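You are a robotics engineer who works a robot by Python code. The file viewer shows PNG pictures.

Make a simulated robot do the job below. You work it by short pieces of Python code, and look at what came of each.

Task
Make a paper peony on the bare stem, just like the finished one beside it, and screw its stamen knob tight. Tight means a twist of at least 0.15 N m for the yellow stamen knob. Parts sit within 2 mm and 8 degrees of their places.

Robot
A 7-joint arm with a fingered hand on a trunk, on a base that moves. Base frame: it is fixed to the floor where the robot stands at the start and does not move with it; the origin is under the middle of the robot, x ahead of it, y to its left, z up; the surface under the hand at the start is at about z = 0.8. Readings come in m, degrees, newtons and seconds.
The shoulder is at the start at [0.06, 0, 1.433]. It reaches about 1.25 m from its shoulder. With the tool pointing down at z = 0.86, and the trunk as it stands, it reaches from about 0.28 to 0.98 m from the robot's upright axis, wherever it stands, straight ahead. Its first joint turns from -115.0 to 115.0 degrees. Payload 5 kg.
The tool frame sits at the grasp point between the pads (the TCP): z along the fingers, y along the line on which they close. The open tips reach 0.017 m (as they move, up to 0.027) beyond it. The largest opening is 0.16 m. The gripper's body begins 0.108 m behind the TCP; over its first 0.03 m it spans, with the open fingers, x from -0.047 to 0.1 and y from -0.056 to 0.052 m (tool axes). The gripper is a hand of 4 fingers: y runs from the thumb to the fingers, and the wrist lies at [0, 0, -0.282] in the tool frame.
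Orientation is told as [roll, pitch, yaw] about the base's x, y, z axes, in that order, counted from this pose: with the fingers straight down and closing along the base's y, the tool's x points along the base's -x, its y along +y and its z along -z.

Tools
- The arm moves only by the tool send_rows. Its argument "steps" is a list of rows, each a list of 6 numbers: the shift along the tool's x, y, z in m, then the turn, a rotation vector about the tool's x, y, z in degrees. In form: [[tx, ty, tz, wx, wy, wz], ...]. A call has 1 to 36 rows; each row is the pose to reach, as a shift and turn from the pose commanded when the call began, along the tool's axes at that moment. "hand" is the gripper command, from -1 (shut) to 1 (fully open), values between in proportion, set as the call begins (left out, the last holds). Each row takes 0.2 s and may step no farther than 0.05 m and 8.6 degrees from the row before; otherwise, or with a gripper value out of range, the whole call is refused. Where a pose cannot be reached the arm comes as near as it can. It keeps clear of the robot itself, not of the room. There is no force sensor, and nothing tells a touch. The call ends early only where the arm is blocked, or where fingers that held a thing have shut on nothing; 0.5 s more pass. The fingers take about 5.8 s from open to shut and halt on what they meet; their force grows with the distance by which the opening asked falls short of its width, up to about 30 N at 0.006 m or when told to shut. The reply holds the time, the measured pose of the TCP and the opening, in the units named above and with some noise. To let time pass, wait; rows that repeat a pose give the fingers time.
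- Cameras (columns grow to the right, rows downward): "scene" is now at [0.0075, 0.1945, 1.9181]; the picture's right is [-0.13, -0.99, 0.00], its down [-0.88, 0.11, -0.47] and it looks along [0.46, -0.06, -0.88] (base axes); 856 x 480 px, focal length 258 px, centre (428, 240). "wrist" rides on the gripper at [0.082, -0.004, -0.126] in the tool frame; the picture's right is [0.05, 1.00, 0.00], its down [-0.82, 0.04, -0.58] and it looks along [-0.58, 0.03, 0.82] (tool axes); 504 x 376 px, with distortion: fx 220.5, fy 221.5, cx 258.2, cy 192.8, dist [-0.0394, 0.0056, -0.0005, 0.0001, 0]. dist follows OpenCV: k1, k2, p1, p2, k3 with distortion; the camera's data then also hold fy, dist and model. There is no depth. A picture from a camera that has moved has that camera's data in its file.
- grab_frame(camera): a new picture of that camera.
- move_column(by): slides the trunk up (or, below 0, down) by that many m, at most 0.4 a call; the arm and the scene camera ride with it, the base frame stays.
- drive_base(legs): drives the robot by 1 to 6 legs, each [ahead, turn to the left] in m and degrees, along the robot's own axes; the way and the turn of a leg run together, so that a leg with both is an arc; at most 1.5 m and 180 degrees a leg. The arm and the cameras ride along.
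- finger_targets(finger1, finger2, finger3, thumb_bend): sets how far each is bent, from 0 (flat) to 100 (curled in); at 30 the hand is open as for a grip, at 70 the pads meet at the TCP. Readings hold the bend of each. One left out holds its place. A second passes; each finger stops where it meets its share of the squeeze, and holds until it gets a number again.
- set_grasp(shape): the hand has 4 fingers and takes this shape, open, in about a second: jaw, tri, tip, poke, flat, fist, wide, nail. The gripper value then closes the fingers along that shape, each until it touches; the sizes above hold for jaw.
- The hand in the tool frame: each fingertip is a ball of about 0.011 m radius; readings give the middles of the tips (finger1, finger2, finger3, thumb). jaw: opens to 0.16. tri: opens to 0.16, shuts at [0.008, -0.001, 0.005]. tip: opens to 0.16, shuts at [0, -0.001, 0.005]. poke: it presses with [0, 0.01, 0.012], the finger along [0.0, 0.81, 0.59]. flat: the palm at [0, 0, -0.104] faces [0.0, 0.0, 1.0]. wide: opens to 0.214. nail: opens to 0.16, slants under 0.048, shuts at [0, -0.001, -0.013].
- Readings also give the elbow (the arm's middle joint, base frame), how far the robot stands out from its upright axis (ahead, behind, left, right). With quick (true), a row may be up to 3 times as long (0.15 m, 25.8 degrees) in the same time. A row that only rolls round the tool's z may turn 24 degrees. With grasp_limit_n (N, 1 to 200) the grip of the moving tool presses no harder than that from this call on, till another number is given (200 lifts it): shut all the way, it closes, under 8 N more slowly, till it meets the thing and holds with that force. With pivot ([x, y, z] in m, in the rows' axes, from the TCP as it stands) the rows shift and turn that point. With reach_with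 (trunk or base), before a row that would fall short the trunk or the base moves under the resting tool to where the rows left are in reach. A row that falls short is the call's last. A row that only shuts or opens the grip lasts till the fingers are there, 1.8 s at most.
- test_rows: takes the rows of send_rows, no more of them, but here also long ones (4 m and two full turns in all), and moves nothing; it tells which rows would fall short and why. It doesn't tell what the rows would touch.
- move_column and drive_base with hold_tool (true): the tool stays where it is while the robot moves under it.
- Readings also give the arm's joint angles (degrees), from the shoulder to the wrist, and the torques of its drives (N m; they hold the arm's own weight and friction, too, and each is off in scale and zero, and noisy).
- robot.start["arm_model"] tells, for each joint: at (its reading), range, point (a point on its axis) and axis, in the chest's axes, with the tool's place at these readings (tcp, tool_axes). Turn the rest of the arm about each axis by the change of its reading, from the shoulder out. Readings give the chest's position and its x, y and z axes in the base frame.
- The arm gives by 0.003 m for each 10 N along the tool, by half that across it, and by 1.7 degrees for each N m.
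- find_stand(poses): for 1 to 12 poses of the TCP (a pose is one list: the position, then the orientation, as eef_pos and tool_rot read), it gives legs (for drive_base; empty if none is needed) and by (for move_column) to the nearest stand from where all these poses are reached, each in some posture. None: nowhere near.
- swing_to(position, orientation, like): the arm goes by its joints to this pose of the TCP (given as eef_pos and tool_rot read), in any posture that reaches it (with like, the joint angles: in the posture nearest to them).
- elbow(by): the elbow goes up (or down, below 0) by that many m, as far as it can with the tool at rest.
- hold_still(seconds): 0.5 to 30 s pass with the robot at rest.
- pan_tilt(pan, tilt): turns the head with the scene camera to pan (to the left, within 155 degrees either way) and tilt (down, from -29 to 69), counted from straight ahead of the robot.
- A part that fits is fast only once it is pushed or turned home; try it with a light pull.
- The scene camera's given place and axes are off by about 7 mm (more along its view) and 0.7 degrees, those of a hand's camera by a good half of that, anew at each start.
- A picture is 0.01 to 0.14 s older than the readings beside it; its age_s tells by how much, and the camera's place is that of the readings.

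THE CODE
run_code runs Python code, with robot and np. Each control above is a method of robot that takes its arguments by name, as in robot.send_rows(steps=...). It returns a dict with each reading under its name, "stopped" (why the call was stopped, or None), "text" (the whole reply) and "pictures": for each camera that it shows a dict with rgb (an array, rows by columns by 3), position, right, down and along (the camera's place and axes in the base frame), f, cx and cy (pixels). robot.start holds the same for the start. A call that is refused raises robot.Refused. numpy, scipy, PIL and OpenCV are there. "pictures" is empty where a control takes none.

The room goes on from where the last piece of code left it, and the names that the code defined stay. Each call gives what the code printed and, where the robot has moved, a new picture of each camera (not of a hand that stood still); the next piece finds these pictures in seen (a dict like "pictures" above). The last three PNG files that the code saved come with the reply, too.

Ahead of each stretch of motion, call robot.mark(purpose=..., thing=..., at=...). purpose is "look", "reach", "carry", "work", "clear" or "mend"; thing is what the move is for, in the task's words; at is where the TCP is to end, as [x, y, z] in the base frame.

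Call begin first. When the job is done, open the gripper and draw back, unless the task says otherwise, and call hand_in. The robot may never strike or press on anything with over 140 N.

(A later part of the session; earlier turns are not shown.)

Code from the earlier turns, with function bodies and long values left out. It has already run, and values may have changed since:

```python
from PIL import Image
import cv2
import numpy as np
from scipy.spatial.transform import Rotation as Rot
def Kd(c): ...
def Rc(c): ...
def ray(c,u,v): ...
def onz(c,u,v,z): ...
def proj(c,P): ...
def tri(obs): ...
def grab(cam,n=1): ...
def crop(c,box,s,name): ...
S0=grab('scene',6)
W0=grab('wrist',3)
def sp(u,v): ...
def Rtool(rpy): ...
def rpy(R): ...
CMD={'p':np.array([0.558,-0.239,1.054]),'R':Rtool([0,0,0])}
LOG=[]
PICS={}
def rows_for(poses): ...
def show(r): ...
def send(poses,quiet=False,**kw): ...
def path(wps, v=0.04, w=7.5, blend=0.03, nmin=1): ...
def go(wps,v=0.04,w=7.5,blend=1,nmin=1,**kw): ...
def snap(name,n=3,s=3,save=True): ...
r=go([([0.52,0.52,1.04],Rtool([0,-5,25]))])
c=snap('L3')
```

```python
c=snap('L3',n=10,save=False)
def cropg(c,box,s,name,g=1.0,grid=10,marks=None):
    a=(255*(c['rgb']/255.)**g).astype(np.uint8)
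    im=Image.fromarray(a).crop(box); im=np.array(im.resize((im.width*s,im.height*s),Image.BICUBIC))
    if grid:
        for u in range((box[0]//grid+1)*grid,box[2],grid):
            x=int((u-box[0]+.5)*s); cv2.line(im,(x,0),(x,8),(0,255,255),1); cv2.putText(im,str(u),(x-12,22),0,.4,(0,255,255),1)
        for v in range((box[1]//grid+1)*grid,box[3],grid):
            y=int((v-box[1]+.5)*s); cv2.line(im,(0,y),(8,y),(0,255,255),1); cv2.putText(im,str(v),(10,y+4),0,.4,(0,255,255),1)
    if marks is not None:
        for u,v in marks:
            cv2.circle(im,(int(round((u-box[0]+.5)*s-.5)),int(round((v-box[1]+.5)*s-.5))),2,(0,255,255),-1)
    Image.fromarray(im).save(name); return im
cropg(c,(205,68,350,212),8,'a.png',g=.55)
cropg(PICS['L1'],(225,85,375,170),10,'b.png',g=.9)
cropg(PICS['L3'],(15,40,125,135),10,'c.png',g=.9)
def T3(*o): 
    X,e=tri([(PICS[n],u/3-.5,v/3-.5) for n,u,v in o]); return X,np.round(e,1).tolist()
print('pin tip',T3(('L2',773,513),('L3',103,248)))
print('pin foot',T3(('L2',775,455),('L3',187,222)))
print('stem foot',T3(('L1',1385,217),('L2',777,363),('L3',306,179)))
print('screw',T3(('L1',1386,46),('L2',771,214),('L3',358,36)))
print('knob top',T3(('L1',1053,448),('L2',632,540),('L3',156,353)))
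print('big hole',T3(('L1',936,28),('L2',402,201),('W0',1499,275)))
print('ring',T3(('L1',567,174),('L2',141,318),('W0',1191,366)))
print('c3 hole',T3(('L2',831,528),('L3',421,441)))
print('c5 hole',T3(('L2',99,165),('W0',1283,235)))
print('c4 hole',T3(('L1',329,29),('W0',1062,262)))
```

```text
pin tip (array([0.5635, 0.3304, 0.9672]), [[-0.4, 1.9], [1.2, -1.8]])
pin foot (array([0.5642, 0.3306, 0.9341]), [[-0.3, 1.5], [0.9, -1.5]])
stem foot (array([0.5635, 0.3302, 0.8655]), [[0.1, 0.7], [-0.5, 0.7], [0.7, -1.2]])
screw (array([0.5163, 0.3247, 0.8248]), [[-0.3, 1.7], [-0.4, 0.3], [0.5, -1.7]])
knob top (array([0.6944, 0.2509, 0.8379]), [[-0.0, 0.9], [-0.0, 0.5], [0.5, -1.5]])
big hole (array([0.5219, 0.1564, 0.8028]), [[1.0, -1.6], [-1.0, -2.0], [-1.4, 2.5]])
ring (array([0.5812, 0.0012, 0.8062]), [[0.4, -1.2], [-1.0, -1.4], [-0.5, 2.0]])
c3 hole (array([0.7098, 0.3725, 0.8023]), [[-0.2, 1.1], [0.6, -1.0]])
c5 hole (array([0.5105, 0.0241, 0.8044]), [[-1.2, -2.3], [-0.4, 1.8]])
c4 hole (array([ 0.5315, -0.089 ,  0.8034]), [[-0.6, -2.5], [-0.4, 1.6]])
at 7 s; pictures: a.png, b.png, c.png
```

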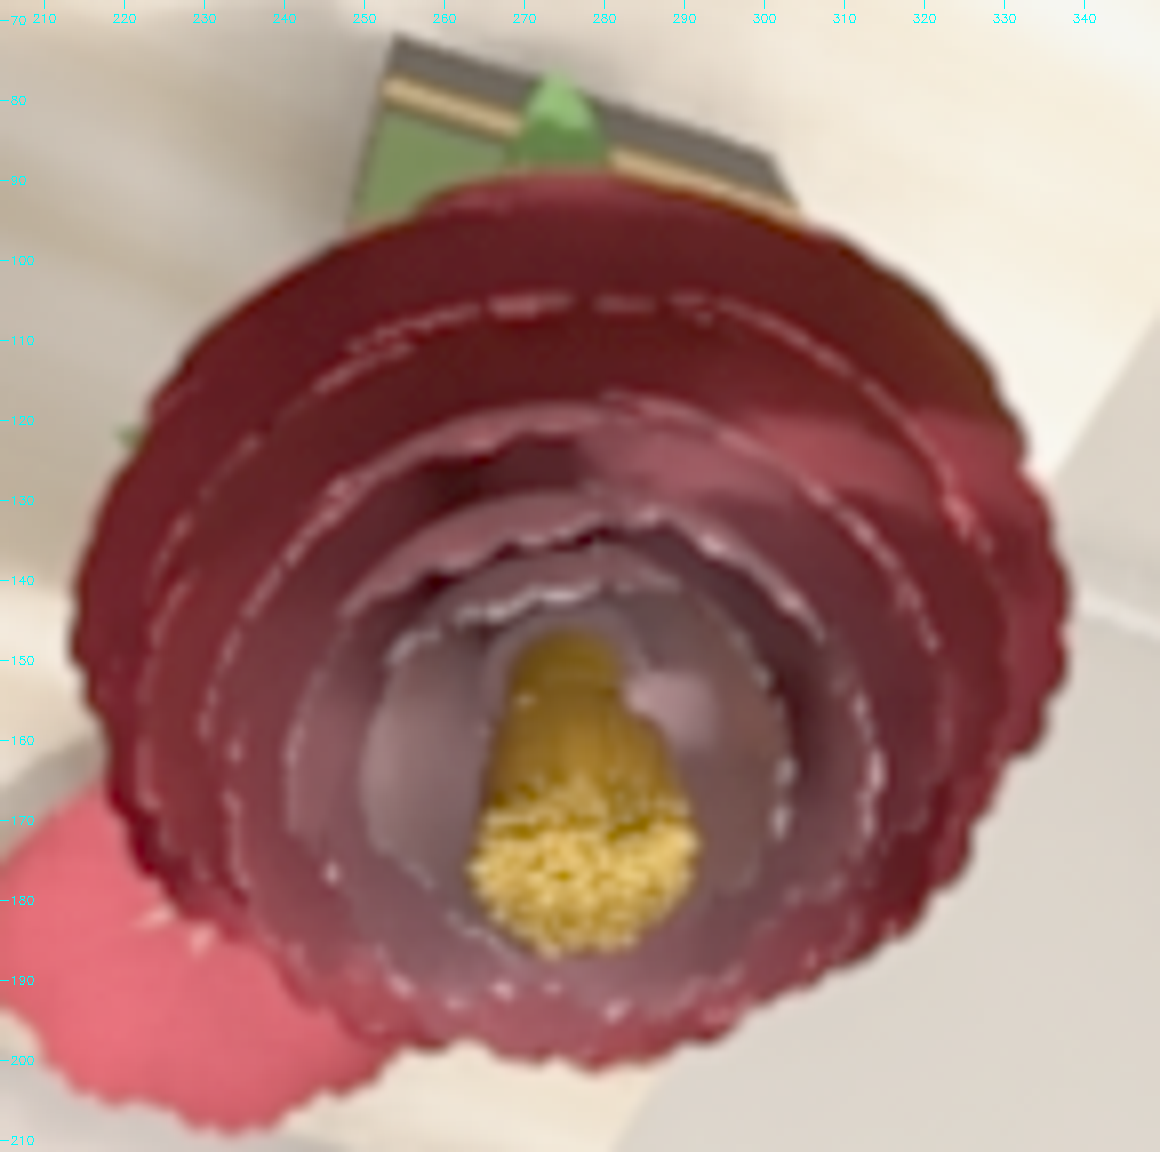

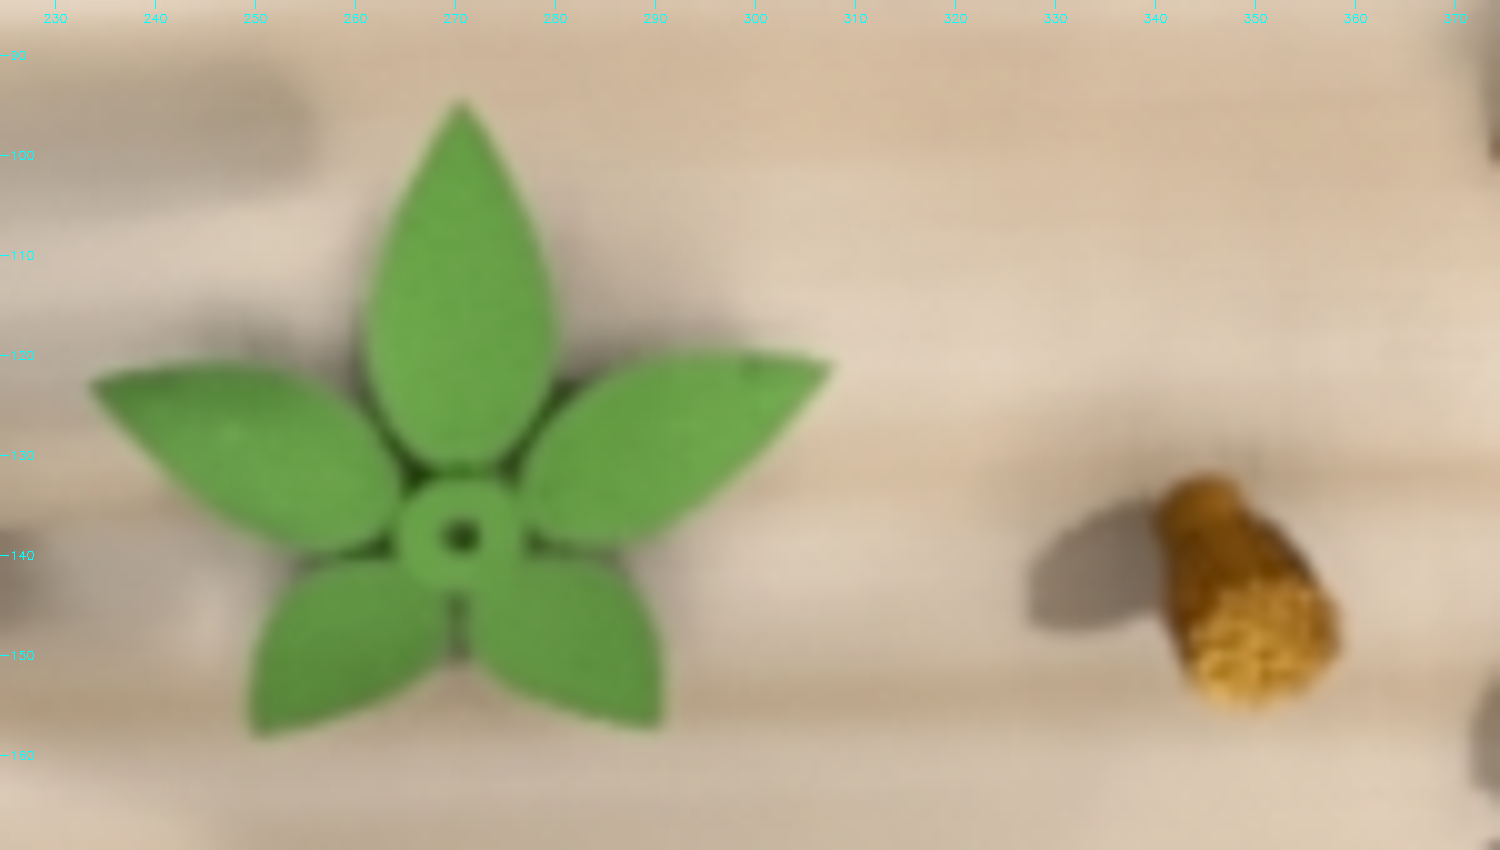

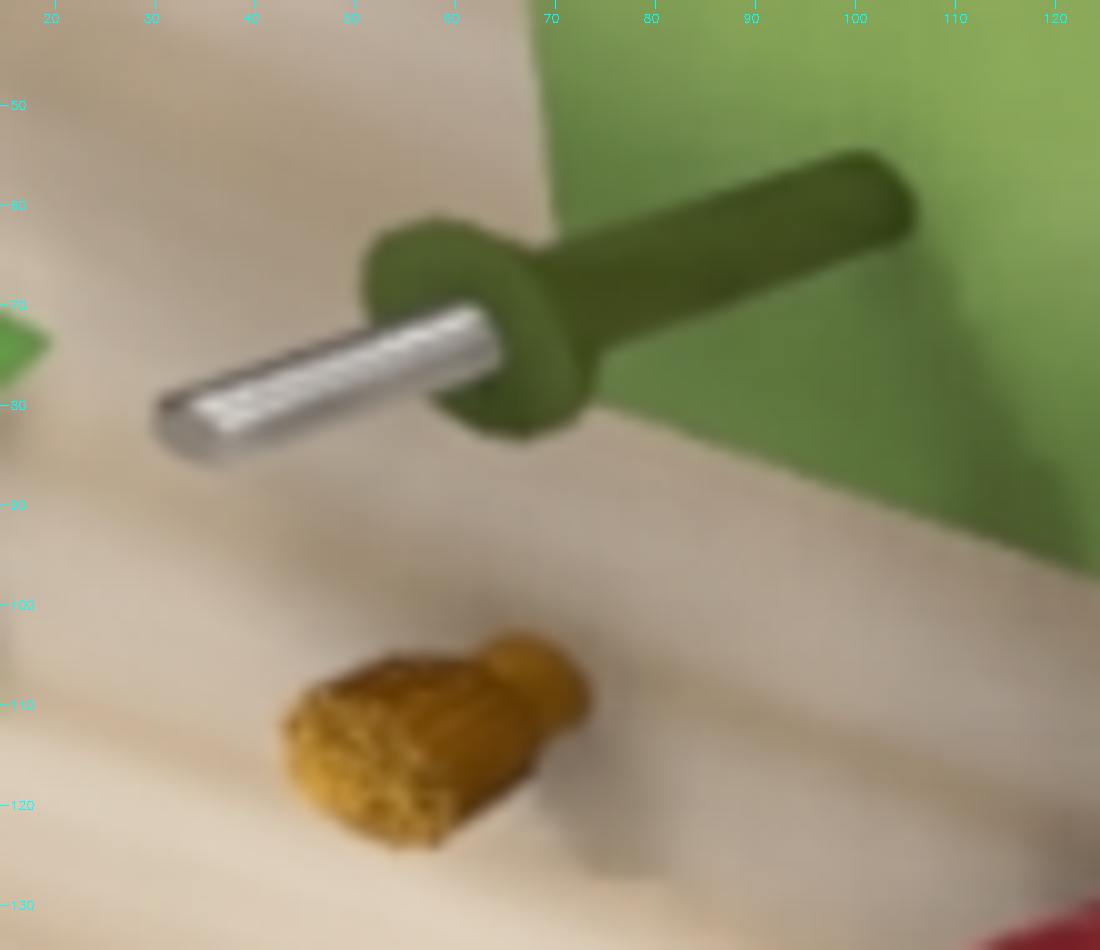

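```python
for n,r in zip(['W0','L1','L2','L3'],[robot.start]+[l[2] for l in LOG]):
    c=PICS[n];R=Rtool(r['tool_rot'])
    print(n,R.T@(c['position']-np.array(r['eef_pos'])),R.T@c['along'],R.T@c['right'], r['pictures']['wrist']['position'],c['position'], r['chest position'])
print('model leaf tip',T3(('L2',1421,218),('L3',824,230)))
print('model knob top',tri([(PICS['L3'],277.5,177),(S0,*sp(190,435))]))
print('calyx hole',T3(('L1',813,416),('L2',432,507)))
print('calyx tip near',T3(('L1',813,286),('L2',398,401)))
print('calyx tip nearleft',T3(('L1',924,364),('L2',526,462),('L3',60,222)))
print('calyx tip farleft',T3(('L1',873,473),('L2',522,550),('L3',42,333)))
cropg(PICS['L2'],(200,40,320,190),8,'a.png',g=.9)
cropg(PICS['L1'],(365,0,504,115),9,'b.png',g=.9)
cropg(PICS['L3'],(55,0,190,115),9,'c.png',g=.9)
```

```text
W0 [ 0.0848 -0.0045 -0.1266] [-0.5756  0.031   0.8171] [ 0.0522  0.9987 -0.0011] [ 0.4752 -0.2436  1.181 ] [ 0.4752 -0.2436  1.181 ] [-0.0, 0.0002, 1.4327]
Traceback (most recent call last):
  File "code8", line 4, in <module>
    print(n,R.T@(c['position']-np.array(r['eef_pos'])),R.T@c['along'],R.T@c['right'], r['pictures']['wrist']['position'],c['position'], r['chest position'])
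                                                                                      ~~~~~~~~~~~~~^^^^^^^^^
KeyError: 'wrist'
at 7 s; pictures: none, as the robot has not moved
```

```python
for n,r in zip(['W0','L1','L2','L3'],[robot.start]+[l[2] for l in LOG]):
    c=PICS[n];R=Rtool(r['tool_rot'])
    print(n,R.T@(c['position']-np.array(r['eef_pos'])),R.T@c['along'],R.T@c['right'],c['position'], r['chest position'])
print('model leaf tip',T3(('L2',1421,218),('L3',824,230)))
print('model knob top',tri([(PICS['L3'],277.5,177),(S0,*sp(190,435))]))
print('calyx hole',T3(('L1',813,416),('L2',432,507)))
print('calyx tip near',T3(('L1',813,286),('L2',398,401)))
print('calyx tip nearleft',T3(('L1',924,364),('L2',526,462),('L3',60,222)))
print('calyx tip farleft',T3(('L1',873,473),('L2',522,550),('L3',42,333)))
cropg(PICS['L2'],(200,40,320,190),8,'a.png',g=.9)
cropg(PICS['L1'],(365,0,504,115),9,'b.png',g=.9)
cropg(PICS['L3'],(55,0,190,115),9,'c.png',g=.9)
```

```text
W0 [ 0.0848 -0.0045 -0.1266] [-0.5756  0.031   0.8171] [ 0.0522  0.9987 -0.0011] [ 0.4752 -0.2436  1.181 ] [-0.0, 0.0002, 1.4327]
L1 [ 0.0822 -0.004  -0.1271] [-0.5786  0.0272  0.8151] [0.0509 0.9987 0.0028] [0.4986 0.0949 1.14  ] [0.0003, 0.0006, 1.4327]
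L2 [ 0.083  -0.0046 -0.125 ] [-0.5773  0.0273  0.816 ] [0.0511 0.9987 0.0028] [0.4278 0.3269 1.1294] [0.0004, 0.0014, 1.4339]
L3 [ 0.0839 -0.0055 -0.1263] [-0.578   0.0294  0.8155] [0.0529 0.9987 0.0015] [0.4386 0.476  1.1591] [0.0007, 0.0014, 1.4334]
model leaf tip (array([0.4757, 0.5113, 0.9263]), [[-1.0, 1.7], [0.8, -1.3]])
model knob top (array([0.6259, 0.6048, 0.8591]), [array([-2.2242,  3.1878]), array([-0.109 ,  1.4138])])
calyx hole (array([0.6967, 0.1212, 0.8121]), [[0.0, 0.0], [-0.0, -0.0]])
calyx tip near (array([0.6311, 0.116 , 0.797 ]), [[0.1, 0.4], [-0.2, -0.4]])
calyx tip nearleft (array([0.6709, 0.1813, 0.7977]), [[0.1, 1.0], [-0.2, 0.4], [0.6, -1.5]])
calyx tip farleft (array([0.7439, 0.1636, 0.7992]), [[-0.0, 0.4], [-0.0, 0.5], [0.4, -1.0]])
at 7 s; pictures: a.png, b.png, c.png
```

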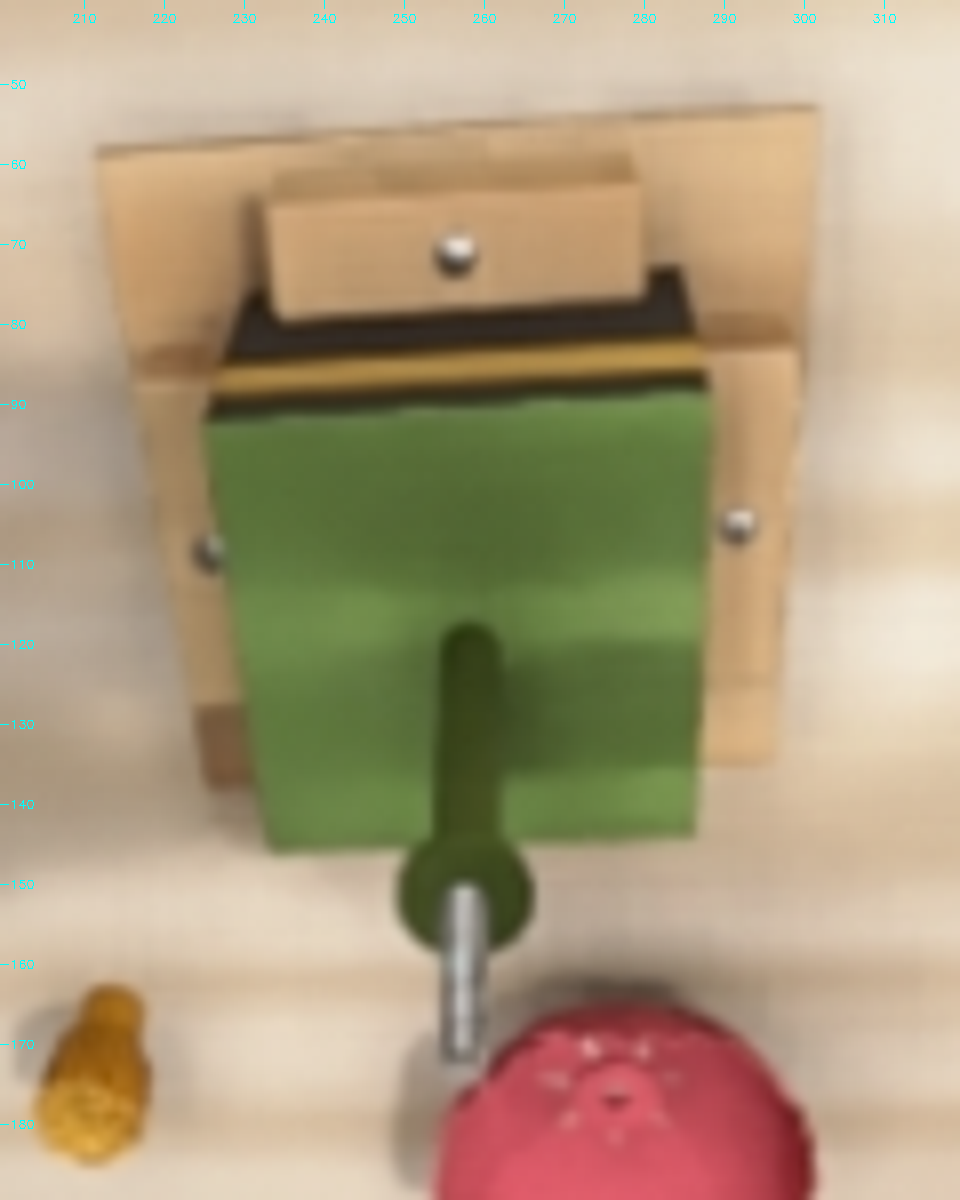

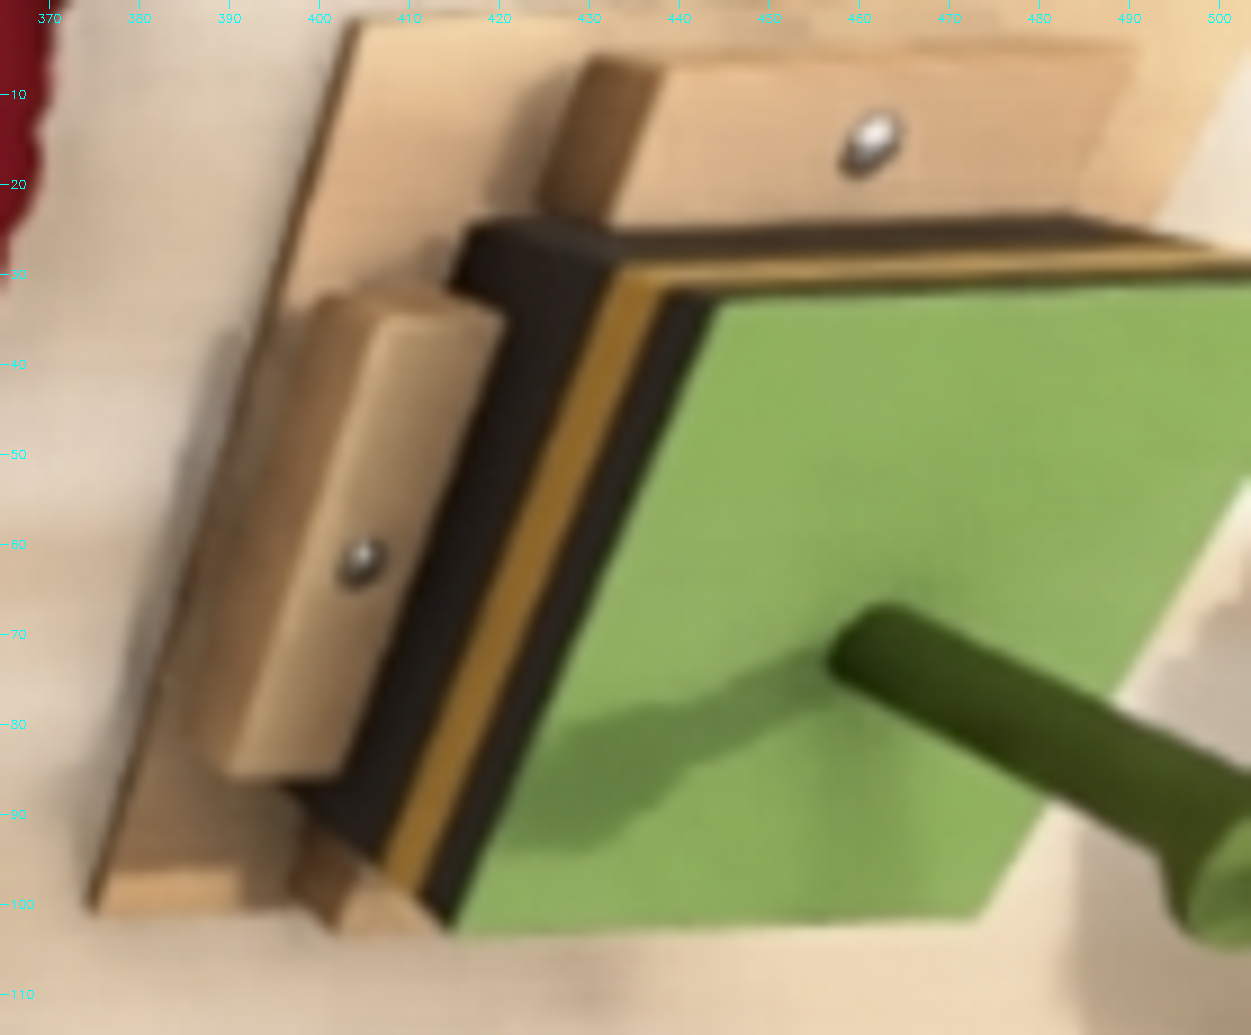

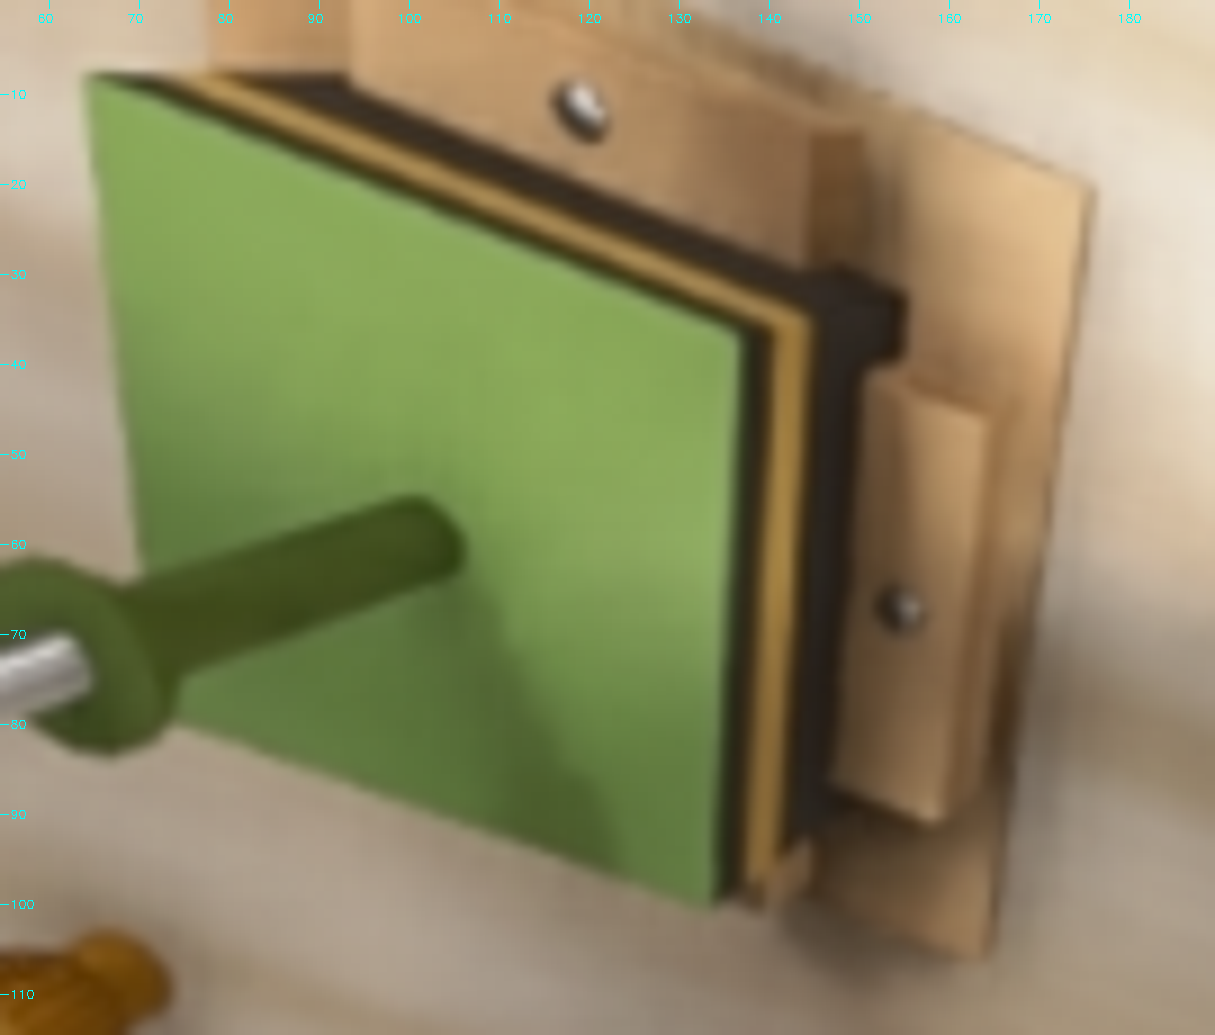

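```python
from scipy.optimize import least_squares
OBS={}
def add(pt,pic,x,y,box=(0,0),s=3,sig=None):
    OBS.setdefault(pt,{})[pic]=(box[0]+x/s-.5,box[1]+y/s-.5,sig or (0.5 if s<=3 else 0.3))
for k,q in dict(gnr=(207,423),gnl=(710,391),gfr=(268,855),gfl=(697,836),sn=(456,253),sl=(739,525),sr=(211,552),collar=(466,895),pin=(461,1045)).items(): add(k,'L2',*q,(200,40),8)
for k,q in dict(gnr=(722,303),gfr=(452,937),gfl=(980,917),sn=(871,143),sr=(362,562)).items(): add(k,'L1',*q,(365,0),9)
for k,q in dict(gnr=(83,72),gnl=(742,336),gfl=(713,910),sn=(581,110),sl=(900,610)).items(): add(k,'L3',*q,(55,0),9)
add('pin','L3',190,432,(15,40),10);add('collar','L3',475,328,(15,40),10)
for k,o in dict(h1=[('L1',936,28),('L2',402,201),('W0',1499,275)],ring=[('L1',567,174),('L2',141,318),('W0',1191,366)],h3=[('L2',831,528),('L3',421,441)],h5=[('L2',99,165),('W0',1283,235)],h4=[('L1',329,29),('W0',1062,262)],
   mleaf=[('L2',1421,218),('L3',824,230)],t0=[('L1',813,283),('L2',398,400)],t1=[('L1',926,364),('L2',526,462),('L3',60,222)],t2=[('L1',873,474),('L2',522,550),('L3',42,333)],
   capA=[('W0',1117,429),('L1',388,256)],capB=[('W0',1039,741),('L1',547,629)],lab1=[('W0',826,522),('L1',114,382)],lab2=[('W0',958,515),('L1',256,373)]).items():
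    for n,x,y in o: add(k,n,x,y)
CAL=np.zeros(6)
def cal(c,x=None):
    x=CAL if x is None else x
    if isinstance(c,str): c=PICS[c]
    U,_,Vt=np.linalg.svd(Rc(c)); R=U@Vt; R2=R@Rot.from_rotvec(x[:3],degrees=True).as_matrix()
    d=dict(c); d['position']=np.array(c['position'])+R@x[3:6]/1000; d['right'],d['down'],d['along']=R2.T; return d
EXTRA=[]
def BA(verbose=True):
    global CAL,PTS
    names=[k for k in OBS if len(OBS[k])>1]; pics=sorted({n for k in names for n in OBS[k]})
    X0=[tri([(cal(n),o[0],o[1]) for n,o in OBS[k].items()])[0] for k in names]
    def f(x):
        cs={n:cal(n,x[:6]) for n in pics}; res=[x[:3]/.5,x[3:6]/3.]
        for i,k in enumerate(names):
            for n,o in OBS[k].items(): res.append((proj(cs[n],x[6+3*i:9+3*i]/1000)[0]-o[:2])/o[2])
        for e in EXTRA: res.append(e(x[:6]))
        return np.concatenate(res)
    s=least_squares(f,np.r_[CAL,np.ravel(X0)*1000],loss='soft_l1',f_scale=2)
    CAL=s.x[:6]; PTS={k:s.x[6+3*i:9+3*i]/1000 for i,k in enumerate(names)}
    sd=np.sqrt(np.diag(np.linalg.inv(s.jac.T@s.jac)))
    print('CAL',CAL,'sd',sd[:6],'rms',np.sqrt(np.mean(s.fun**2)))
    if verbose:
        for k in names: print(k,PTS[k],{n:np.round(proj(cal(n),PTS[k])[0]-o[:2],1).tolist() for n,o in OBS[k].items()})
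BA()
# nominal mount
TC=np.array([0.0824,-0.0044,-0.1261])
RCs=[Rtool(r['tool_rot']).T@Rc(PICS[n]) for n,r in zip(['W0','L1','L2','L3'],[robot.start]+[l[2] for l in LOG])]
RC=Rot.from_matrix(RCs).mean().as_matrix(); print(RC)
def toolpose(c):
    if isinstance(c,str): c=PICS[c]
    R=Rot.from_matrix(Rc(c)@RC.T).as_matrix(); return np.array(c['position'])-R@TC,R
def sphere_outline(c,X,r,n=40):
    d=X-c['position'];L=np.linalg.norm(d);d/=L;a=np.cross(d,[0.3,0.5,1]);a/=np.linalg.norm(a);b=np.cross(d,a)
    t=np.linspace(0,2*np.pi,n,endpoint=False); rr=r*L/np.sqrt(L*L-r*r)
    return proj(c,X+rr*(np.outer(np.cos(t),a)+np.outer(np.sin(t),b)))
tips=np.mean([r['fingertips'] for r in [robot.start]+[l[2] for l in LOG]],0);print(tips)
p,R=toolpose('L3'); c=cal('L3')
cropg(c,(50,110,480,280),4,'a.png',g=.7,marks=np.vstack([sphere_outline(c,p+R@t,.011) for t in tips]));
```

```text
CAL [-0.7631 -0.2981  0.2719  3.4386  5.4348 -4.9432] sd [0.2898 0.101  0.0545 0.9834 2.9773 1.9529] rms 0.828757384544074
gnr [0.534  0.2922 0.8708] {'L2': [-0.2, -0.1], 'L1': [0.1, -0.1], 'L3': [-0.0, 0.3]}
gnl [0.5267 0.3668 0.8682] {'L2': [0.0, -0.1], 'L3': [-0.1, 0.1]}
gfr [0.6088 0.2991 0.8727] {'L2': [0.0, 0.1], 'L1': [-0.0, -0.1]}
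gfl [0.6013 0.3748 0.8714] {'L2': [0.1, -0.1], 'L1': [-0.0, 0.1], 'L3': [-0.1, -0.0]}
sn [0.5212 0.3286 0.8308] {'L2': [0.3, -0.0], 'L1': [-0.1, -0.2], 'L3': [-0.2, 0.1]}
sl [0.5633 0.3802 0.8309] {'L2': [-0.0, 0.0], 'L3': [0.0, -0.0]}
sr [0.5726 0.2863 0.8322] {'L2': [0.0, 0.1], 'L1': [-0.0, -0.1]}
collar [0.5662 0.3335 0.9416] {'L2': [0.0, -0.2], 'L3': [-0.1, 0.1]}
pin [0.5659 0.3332 0.9757] {'L2': [-0.1, 1.8], 'L3': [0.3, -0.6]}
h1 [0.5281 0.1593 0.8104] {'L1': [0.3, -0.4], 'L2': [-0.1, 0.1], 'W0': [-0.2, 0.6]}
ring [0.5862 0.0034 0.8147] {'L1': [-0.2, -0.4], 'L2': [0.2, 0.2], 'W0': [0.0, 0.3]}
h3 [0.7165 0.3748 0.8096] {'L2': [-0.1, 0.5], 'L3': [0.2, -0.4]}
h5 [0.516  0.0263 0.812 ] {'L2': [0.0, 0.1], 'W0': [-0.0, -0.2]}
h4 [ 0.5371 -0.0859  0.8107] {'L1': [0.0, -0.2], 'W0': [-0.0, 0.3]}
mleaf [0.4792 0.5161 0.9328] {'L2': [-0.1, 0.4], 'L3': [0.3, -0.4]}
t0 [0.6339 0.1185 0.8068] {'L1': [0.1, 0.2], 'L2': [-0.1, -0.3]}
t1 [0.6747 0.1843 0.8067] {'L1': [-0.2, 0.0], 'L2': [0.6, 0.1], 'L3': [-0.2, -0.2]}
t2 [0.7486 0.1653 0.8083] {'L1': [-0.2, -0.6], 'L2': [0.5, 0.2], 'L3': [-0.3, 0.2]}
capA [ 0.6037 -0.0592  0.8713] {'W0': [-0.0, 0.3], 'L1': [0.0, -0.2]}
capB [ 0.8309 -0.0382  0.8789] {'W0': [-0.0, -0.5], 'L1': [0.0, 0.5]}
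lab1 [ 0.6598 -0.2049  0.8813] {'W0': [-0.0, 0.2], 'L1': [0.0, -0.2]}
lab2 [ 0.6531 -0.1341  0.8806] {'W0': [-0.0, 0.5], 'L1': [0.0, -0.4]}
[[ 0.0518 -0.8148 -0.5774]
 [ 0.9987  0.0431  0.0287]
 [ 0.0015 -0.5781  0.8159]]
[[ 0.0301  0.0899  0.0066]
 [-0.0002  0.0902  0.0069]
 [-0.0297  0.0903  0.0066]
 [-0.0002 -0.0928  0.0038]]
at 7 s; pictures: a.png
```

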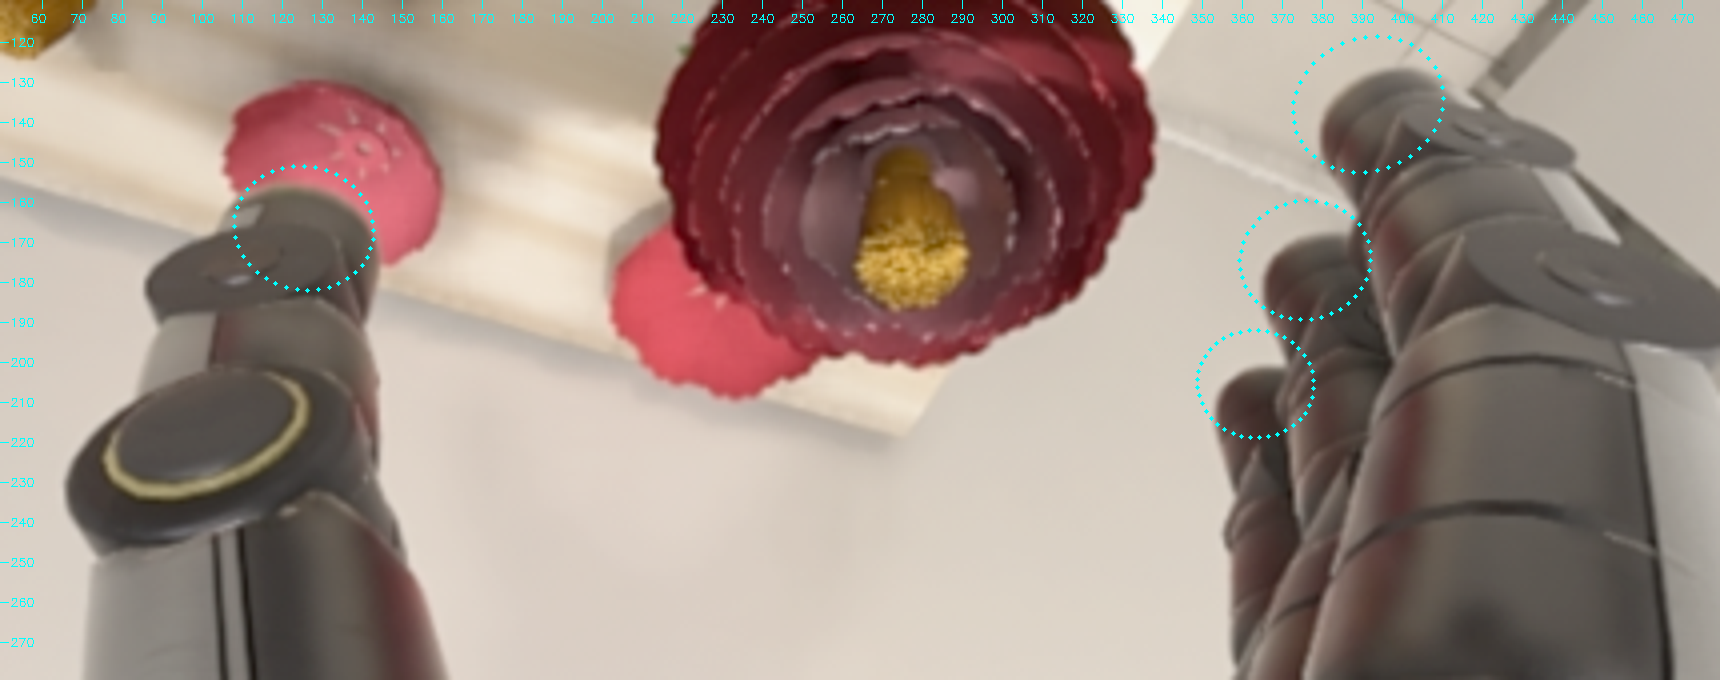

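```python
from scipy.ndimage import map_coordinates, gaussian_filter1d
c0=cal('L3',np.zeros(6)); p,R=toolpose('L3')
mk=np.vstack([sphere_outline(c0,p+R@t,.011) for t in tips])
cropg(c0,(340,115,450,235),9,'a.png',g=.7,marks=mk);
cropg(PICS['W0'],(70,140,160,220),10,'b.png',g=.7,marks=mk);
```

```text
at 7 s; pictures: a.png, b.png
```

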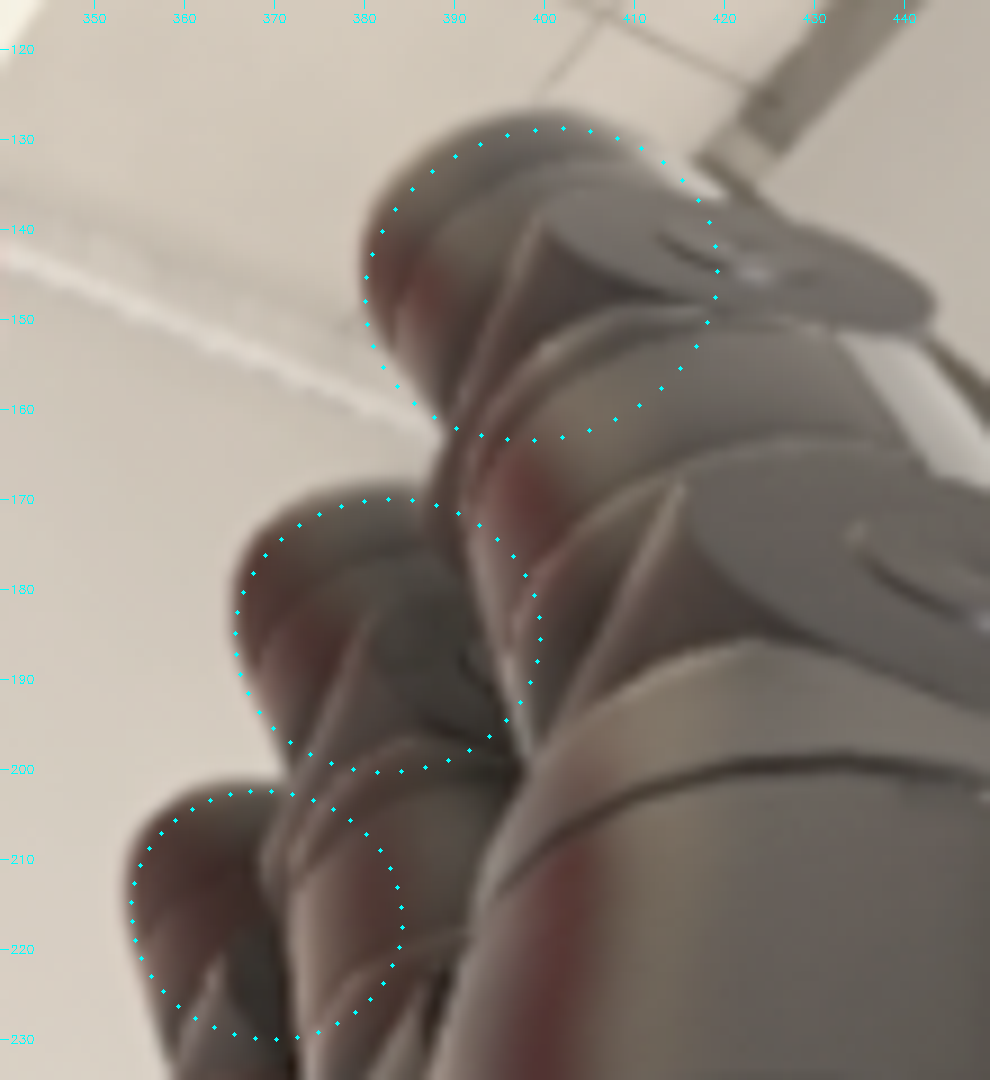

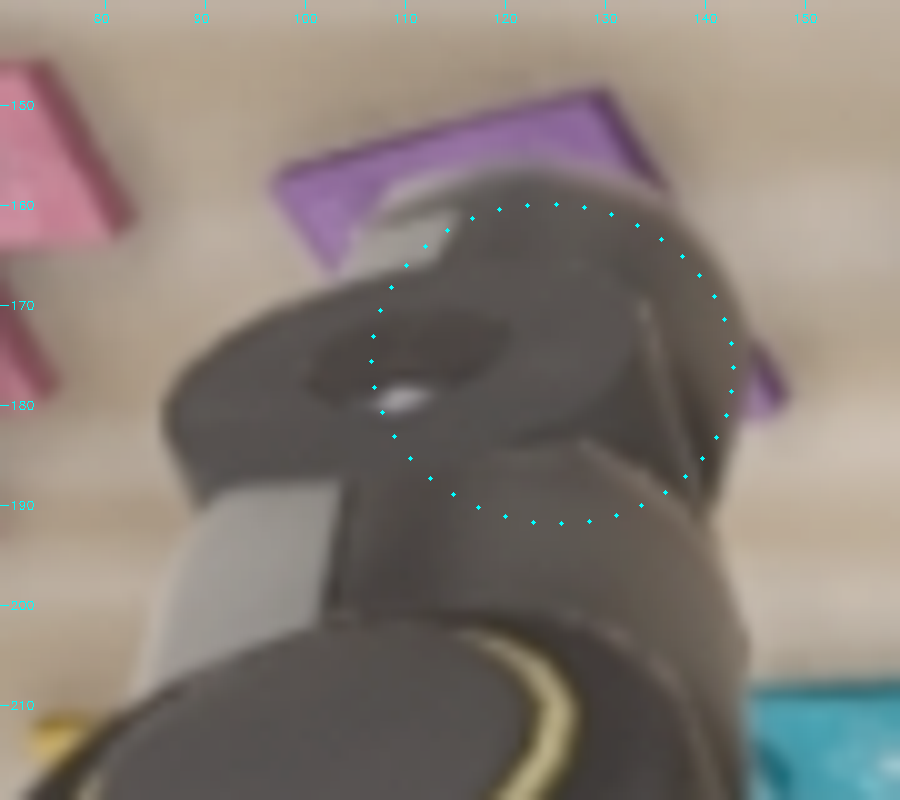

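```python
FE=[] # (tip centre in tool, radius, [(u,v)...])
def zz(box,s,pts): return [(box[0]+x/s-.5,box[1]+y/s-.5) for x,y in pts]
FE.append((tips[0],.011,zz((340,115),9,[(361,270),(385,185),(450,128),(540,108),(610,122)])))
FE.append((tips[1],.011,zz((340,115),9,[(231,610),(250,540),(305,495),(375,482)])))
FE.append((tips[2],.011,zz((340,115),9,[(124,890),(140,830),(185,792),(250,779)])))
FE.append((tips[3],.013,zz((70,140),10,[(540,162),(640,188),(715,260),(745,340)])))
CT=dict(W0); CT['position']=TC; CT['right'],CT['down'],CT['along']=RC.T
def efing(x):
    c=cal(CT,x); out=[]
    for X,r,pts in FE:
        for u,v in pts:
            d=ray(c,u,v); out.append((np.linalg.norm(np.cross(X-c['position'],d))-r)/0.0008)
    return np.array(out)
LEVEL=[['gnr','gnl','gfr','gfl'],['sn','sl','sr'],['t0','t1','t2','t3','t4'],['h1','h2','h3','h4','h5'],['capA','capB']]
DV={}
def cal(c,x=None,dv=None):
    x=CAL if x is None else x
    if isinstance(c,str):
        if dv is None: dv=DV.get(c)
        c=PICS[c]
    U,_,Vt=np.linalg.svd(Rc(c)); R=U@Vt
    if dv is not None: x=x+dv
    R2=R@Rot.from_rotvec(x[:3],degrees=True).as_matrix()
    d=dict(c); d['position']=np.array(c['position'])+R@x[3:6]/1000; d['right'],d['down'],d['along']=R2.T; return d
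def BA(verbose=True,sr=0.05,sp_=0.3):
    global CAL,PTS,DV
    names=[k for k in OBS if len(OBS[k])>1]; pics=sorted({n for k in names for n in OBS[k]})
    X0=[tri([(cal(n),o[0],o[1]) for n,o in OBS[k].items()])[0] for k in names]; N=len(names)
    idx={n:[i for i,k in enumerate(names) if n in OBS[k]] for n in pics}
    ob={n:np.array([OBS[names[i]][n] for i in idx[n]]) for n in pics}
    def f(x):
        X=x[6:6+3*N].reshape(-1,3); dv=x[6+3*N:].reshape(-1,6)
        res=[x[:3]/.5,x[3:6]/3.,dv[:,:3].ravel()/sr,dv[:,3:].ravel()/sp_]
        for j,n in enumerate(pics):
            res.append(((proj(cal(n,x[:6],dv[j]),X[idx[n]]/1000)-ob[n][:,:2])/ob[n][:,2:]).ravel())
        res.append(efing(x[:6]))
        for L in LEVEL:
            z=np.array([X[names.index(k),2] for k in L if k in names]); res.append((z-z.mean())/.3)
        res.append((X[names.index('pin'),:2]-X[names.index('collar'),:2])/.1)
        res.append((np.mean([X[names.index(k),:2] for k in LEVEL[0]],0)-X[names.index('collar'),:2])/.2)
        return np.concatenate(res)
    s=least_squares(f,np.r_[CAL,np.ravel(X0)*1000,np.zeros(6*len(pics))],loss='soft_l1',f_scale=2)
    CAL=s.x[:6]; PTS={k:s.x[6+3*i:9+3*i]/1000 for i,k in enumerate(names)}; DV=dict(zip(pics,s.x[6+3*N:].reshape(-1,6)))
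    sd=np.sqrt(np.diag(np.linalg.inv(s.jac.T@s.jac)))
    print('CAL',CAL,'sd',sd[:6],'cost',s.cost,'n',len(s.fun)-len(s.x))
    if verbose:
        print(DV); print('fing',efing(CAL)*.8)
        for k in names: print(k,PTS[k],{n:np.round(proj(cal(n),PTS[k])[0]-o[:2],1).tolist() for n,o in OBS[k].items()})
OBS['pin']['L2']=OBS['pin']['L2'][:2]+(1.5,)
CAL=np.zeros(6);BA(False,.001,.01);BA(False,.2,1);BA()
```

```text
CAL [-0.2843 -0.1651  0.374   1.1277  0.4895 -0.0128] sd [0.1273 0.0781 0.0458 0.4245 0.4587 0.5807] cost 40.67529598692244 n 73
CAL [ 0.1121 -0.1272  0.4065  1.1988  1.2951  0.1361] sd [0.1877 0.1554 0.136  0.6357 0.5724 0.7305] cost 16.72419811904985 n 73
CAL [ 0.0102 -0.2041  0.4462  1.3183  1.0336 -0.0477] sd [0.1415 0.0883 0.0649 0.4789 0.4724 0.6899] cost 22.765717293880805 n 73
{'L1': array([ 0.073 ,  0.0114, -0.0027,  0.0796, -0.3088, -0.2527]), 'L2': array([-0.0204, -0.0159,  0.0034, -0.0881,  0.1576, -0.1069]), 'L3': array([-0.015 ,  0.0318, -0.0062,  0.0158,  0.0035,  0.1681]), 'W0': array([-0.0281, -0.0394,  0.0241, -0.0533,  0.1822,  0.1662])}
fing [-0.5207 -0.0623  0.0004 -0.3029 -0.4548 -0.2899  0.2093  0.1088 -0.3358
  0.2406  0.3898  0.0031 -0.5875  0.6702  0.5132 -0.185  -0.5271]
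gnr [0.5301 0.2904 0.8649] {'L2': [-0.5, -0.2], 'L1': [0.1, -0.0], 'L3': [0.2, 0.2]}
gnl [0.5224 0.365  0.8647] {'L2': [0.4, 0.0], 'L3': [-0.3, -0.1]}
gfr [0.6049 0.2975 0.8649] {'L2': [0.1, 0.0], 'L1': [-0.1, -0.1]}
gfl [0.5972 0.3726 0.8649] {'L2': [0.1, -0.1], 'L1': [-0.0, -0.0], 'L3': [-0.1, 0.0]}
sn [0.5168 0.3267 0.8256] {'L2': [0.0, -0.1], 'L1': [-0.0, -0.0], 'L3': [-0.1, 0.1]}
sl [0.5586 0.378  0.8256] {'L2': [-0.0, -0.0], 'L3': [0.0, 0.0]}
sr [0.5681 0.2848 0.8256] {'L2': [-0.0, 0.1], 'L1': [0.0, -0.0]}
collar [0.5636 0.3314 0.9344] {'L2': [-0.1, 0.0], 'L3': [0.1, 0.3]}
pin [0.5636 0.3314 0.9691] {'L2': [0.1, 2.4], 'L3': [-0.0, -0.2]}
h1 [0.5235 0.1582 0.8038] {'L1': [0.4, -0.1], 'L2': [-0.4, -0.0], 'W0': [-0.1, 0.5]}
ring [0.5816 0.0022 0.8061] {'L1': [0.0, -0.2], 'L2': [-0.0, 0.1], 'W0': [-0.0, 0.2]}
h3 [0.7092 0.3727 0.8038] {'L2': [0.0, 0.6], 'L3': [0.1, -0.4]}
h5 [0.5114 0.0254 0.8039] {'L2': [0.3, -0.1], 'W0': [-0.3, -0.2]}
h4 [ 0.532  -0.0871  0.8038] {'L1': [-0.2, -0.1], 'W0': [0.2, 0.3]}
mleaf [0.4769 0.5131 0.9275] {'L2': [-0.0, 0.2], 'L3': [0.2, -0.2]}
t0 [0.6286 0.1176 0.7994] {'L1': [0.3, 0.3], 'L2': [-0.4, -0.2]}
t1 [0.6692 0.1828 0.7994] {'L1': [-0.1, 0.1], 'L2': [0.1, 0.3], 'L3': [0.1, -0.4]}
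t2 [0.743  0.1635 0.7994] {'L1': [-0.3, -0.5], 'L2': [0.1, 0.3], 'L3': [0.1, 0.1]}
capA [ 0.5993 -0.0605  0.864 ] {'W0': [0.4, 0.3], 'L1': [-0.3, 0.0]}
capB [ 0.8296 -0.04    0.8642] {'W0': [-0.7, -1.1], 'L1': [0.6, 0.3]}
lab1 [ 0.6559 -0.2068  0.8713] {'W0': [-0.0, 0.1], 'L1': [0.0, -0.1]}
lab2 [ 0.6491 -0.1358  0.8711] {'W0': [-0.0, 0.3], 'L1': [0.0, -0.3]}
at 7 s; pictures: none, as the robot has not moved
```

```python
robot.mark(purpose='reach',thing='green calyx',at=[0.69,0.125,0.88])
r=go([([0.585,0.345,1.02],Rtool([0,0,23]))])
c=snap('L4',n=6); print(toolpose(c)[0],rpy(toolpose(c)[1]))
r=go([([0.67,0.17,1.0],Rtool([0,0,22.5])),([0.69,0.125,0.89],Rtool([0,0,22.5]))],hand=0.4)
c=snap('L5',n=6); print(toolpose(c)[0],rpy(toolpose(c)[1])); print(r['text'])
```

```text
t 8.4 pos [0.5849, 0.3453, 1.0185] rot [-0.1, -0.2, 23.1] open 0.1599 stopped None | cmd [0.585 0.345 1.02 ] [ 0.  0. 23.]
[0.5849 0.3443 1.0187] [ 0.016  -0.117  23.0093]
t 10.9 pos [0.6896, 0.1262, 0.8898] rot [-0.1, -0.1, 22.4] open 0.1112 stopped None | cmd [0.69  0.125 0.89 ] [ 0.   0.  22.5]
[0.6892 0.125  0.8912] [ 0.1102 -0.0486 22.442 ]
t: 10.9
eef_pos: [0.6896, 0.1262, 0.8898]
tool_rot: [-0.1, -0.1, 22.4]
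opening: 0.1112
shape: jaw
bend: [42.0, 42.0, 42.0, 42.0]
fingertips: [[0.0291, 0.0668, 0.0068], [0.0002, 0.0672, 0.0057], [-0.0296, 0.0669, 0.006], [-0.0001, -0.069, 0.0032]]
joint angles: [-11.6, 65.3, -0.4, 98.5, 1.2, 16.1, -102.3]
joint torques: [-1.15, -47.48, 0.02, -5.23, -0.52, 0.68, 0.12]
elbow: [0.5218, 0.0926, 1.6031]
joints allow a turn about the tool's z of: [330.0, -120.0]
trunk travel left (down, up): [-0.788, 0.202]
robot x, y, heading: [-0.0004, -0.0009, -0.1]
stands out: [0.747, 0.31, 0.35, 0.35]
chest position: [0.0005, 0.001, 1.4337]
chest axes: [[1.0, 0.0, 0.0], [0.0, 1.0, -0.0001], [0.0, 0.0001, 1.0]]
head pan, tilt: [-7.3, 62.2]
at 11 s; pictures: scene, wrist, L4.png, L5.png
```

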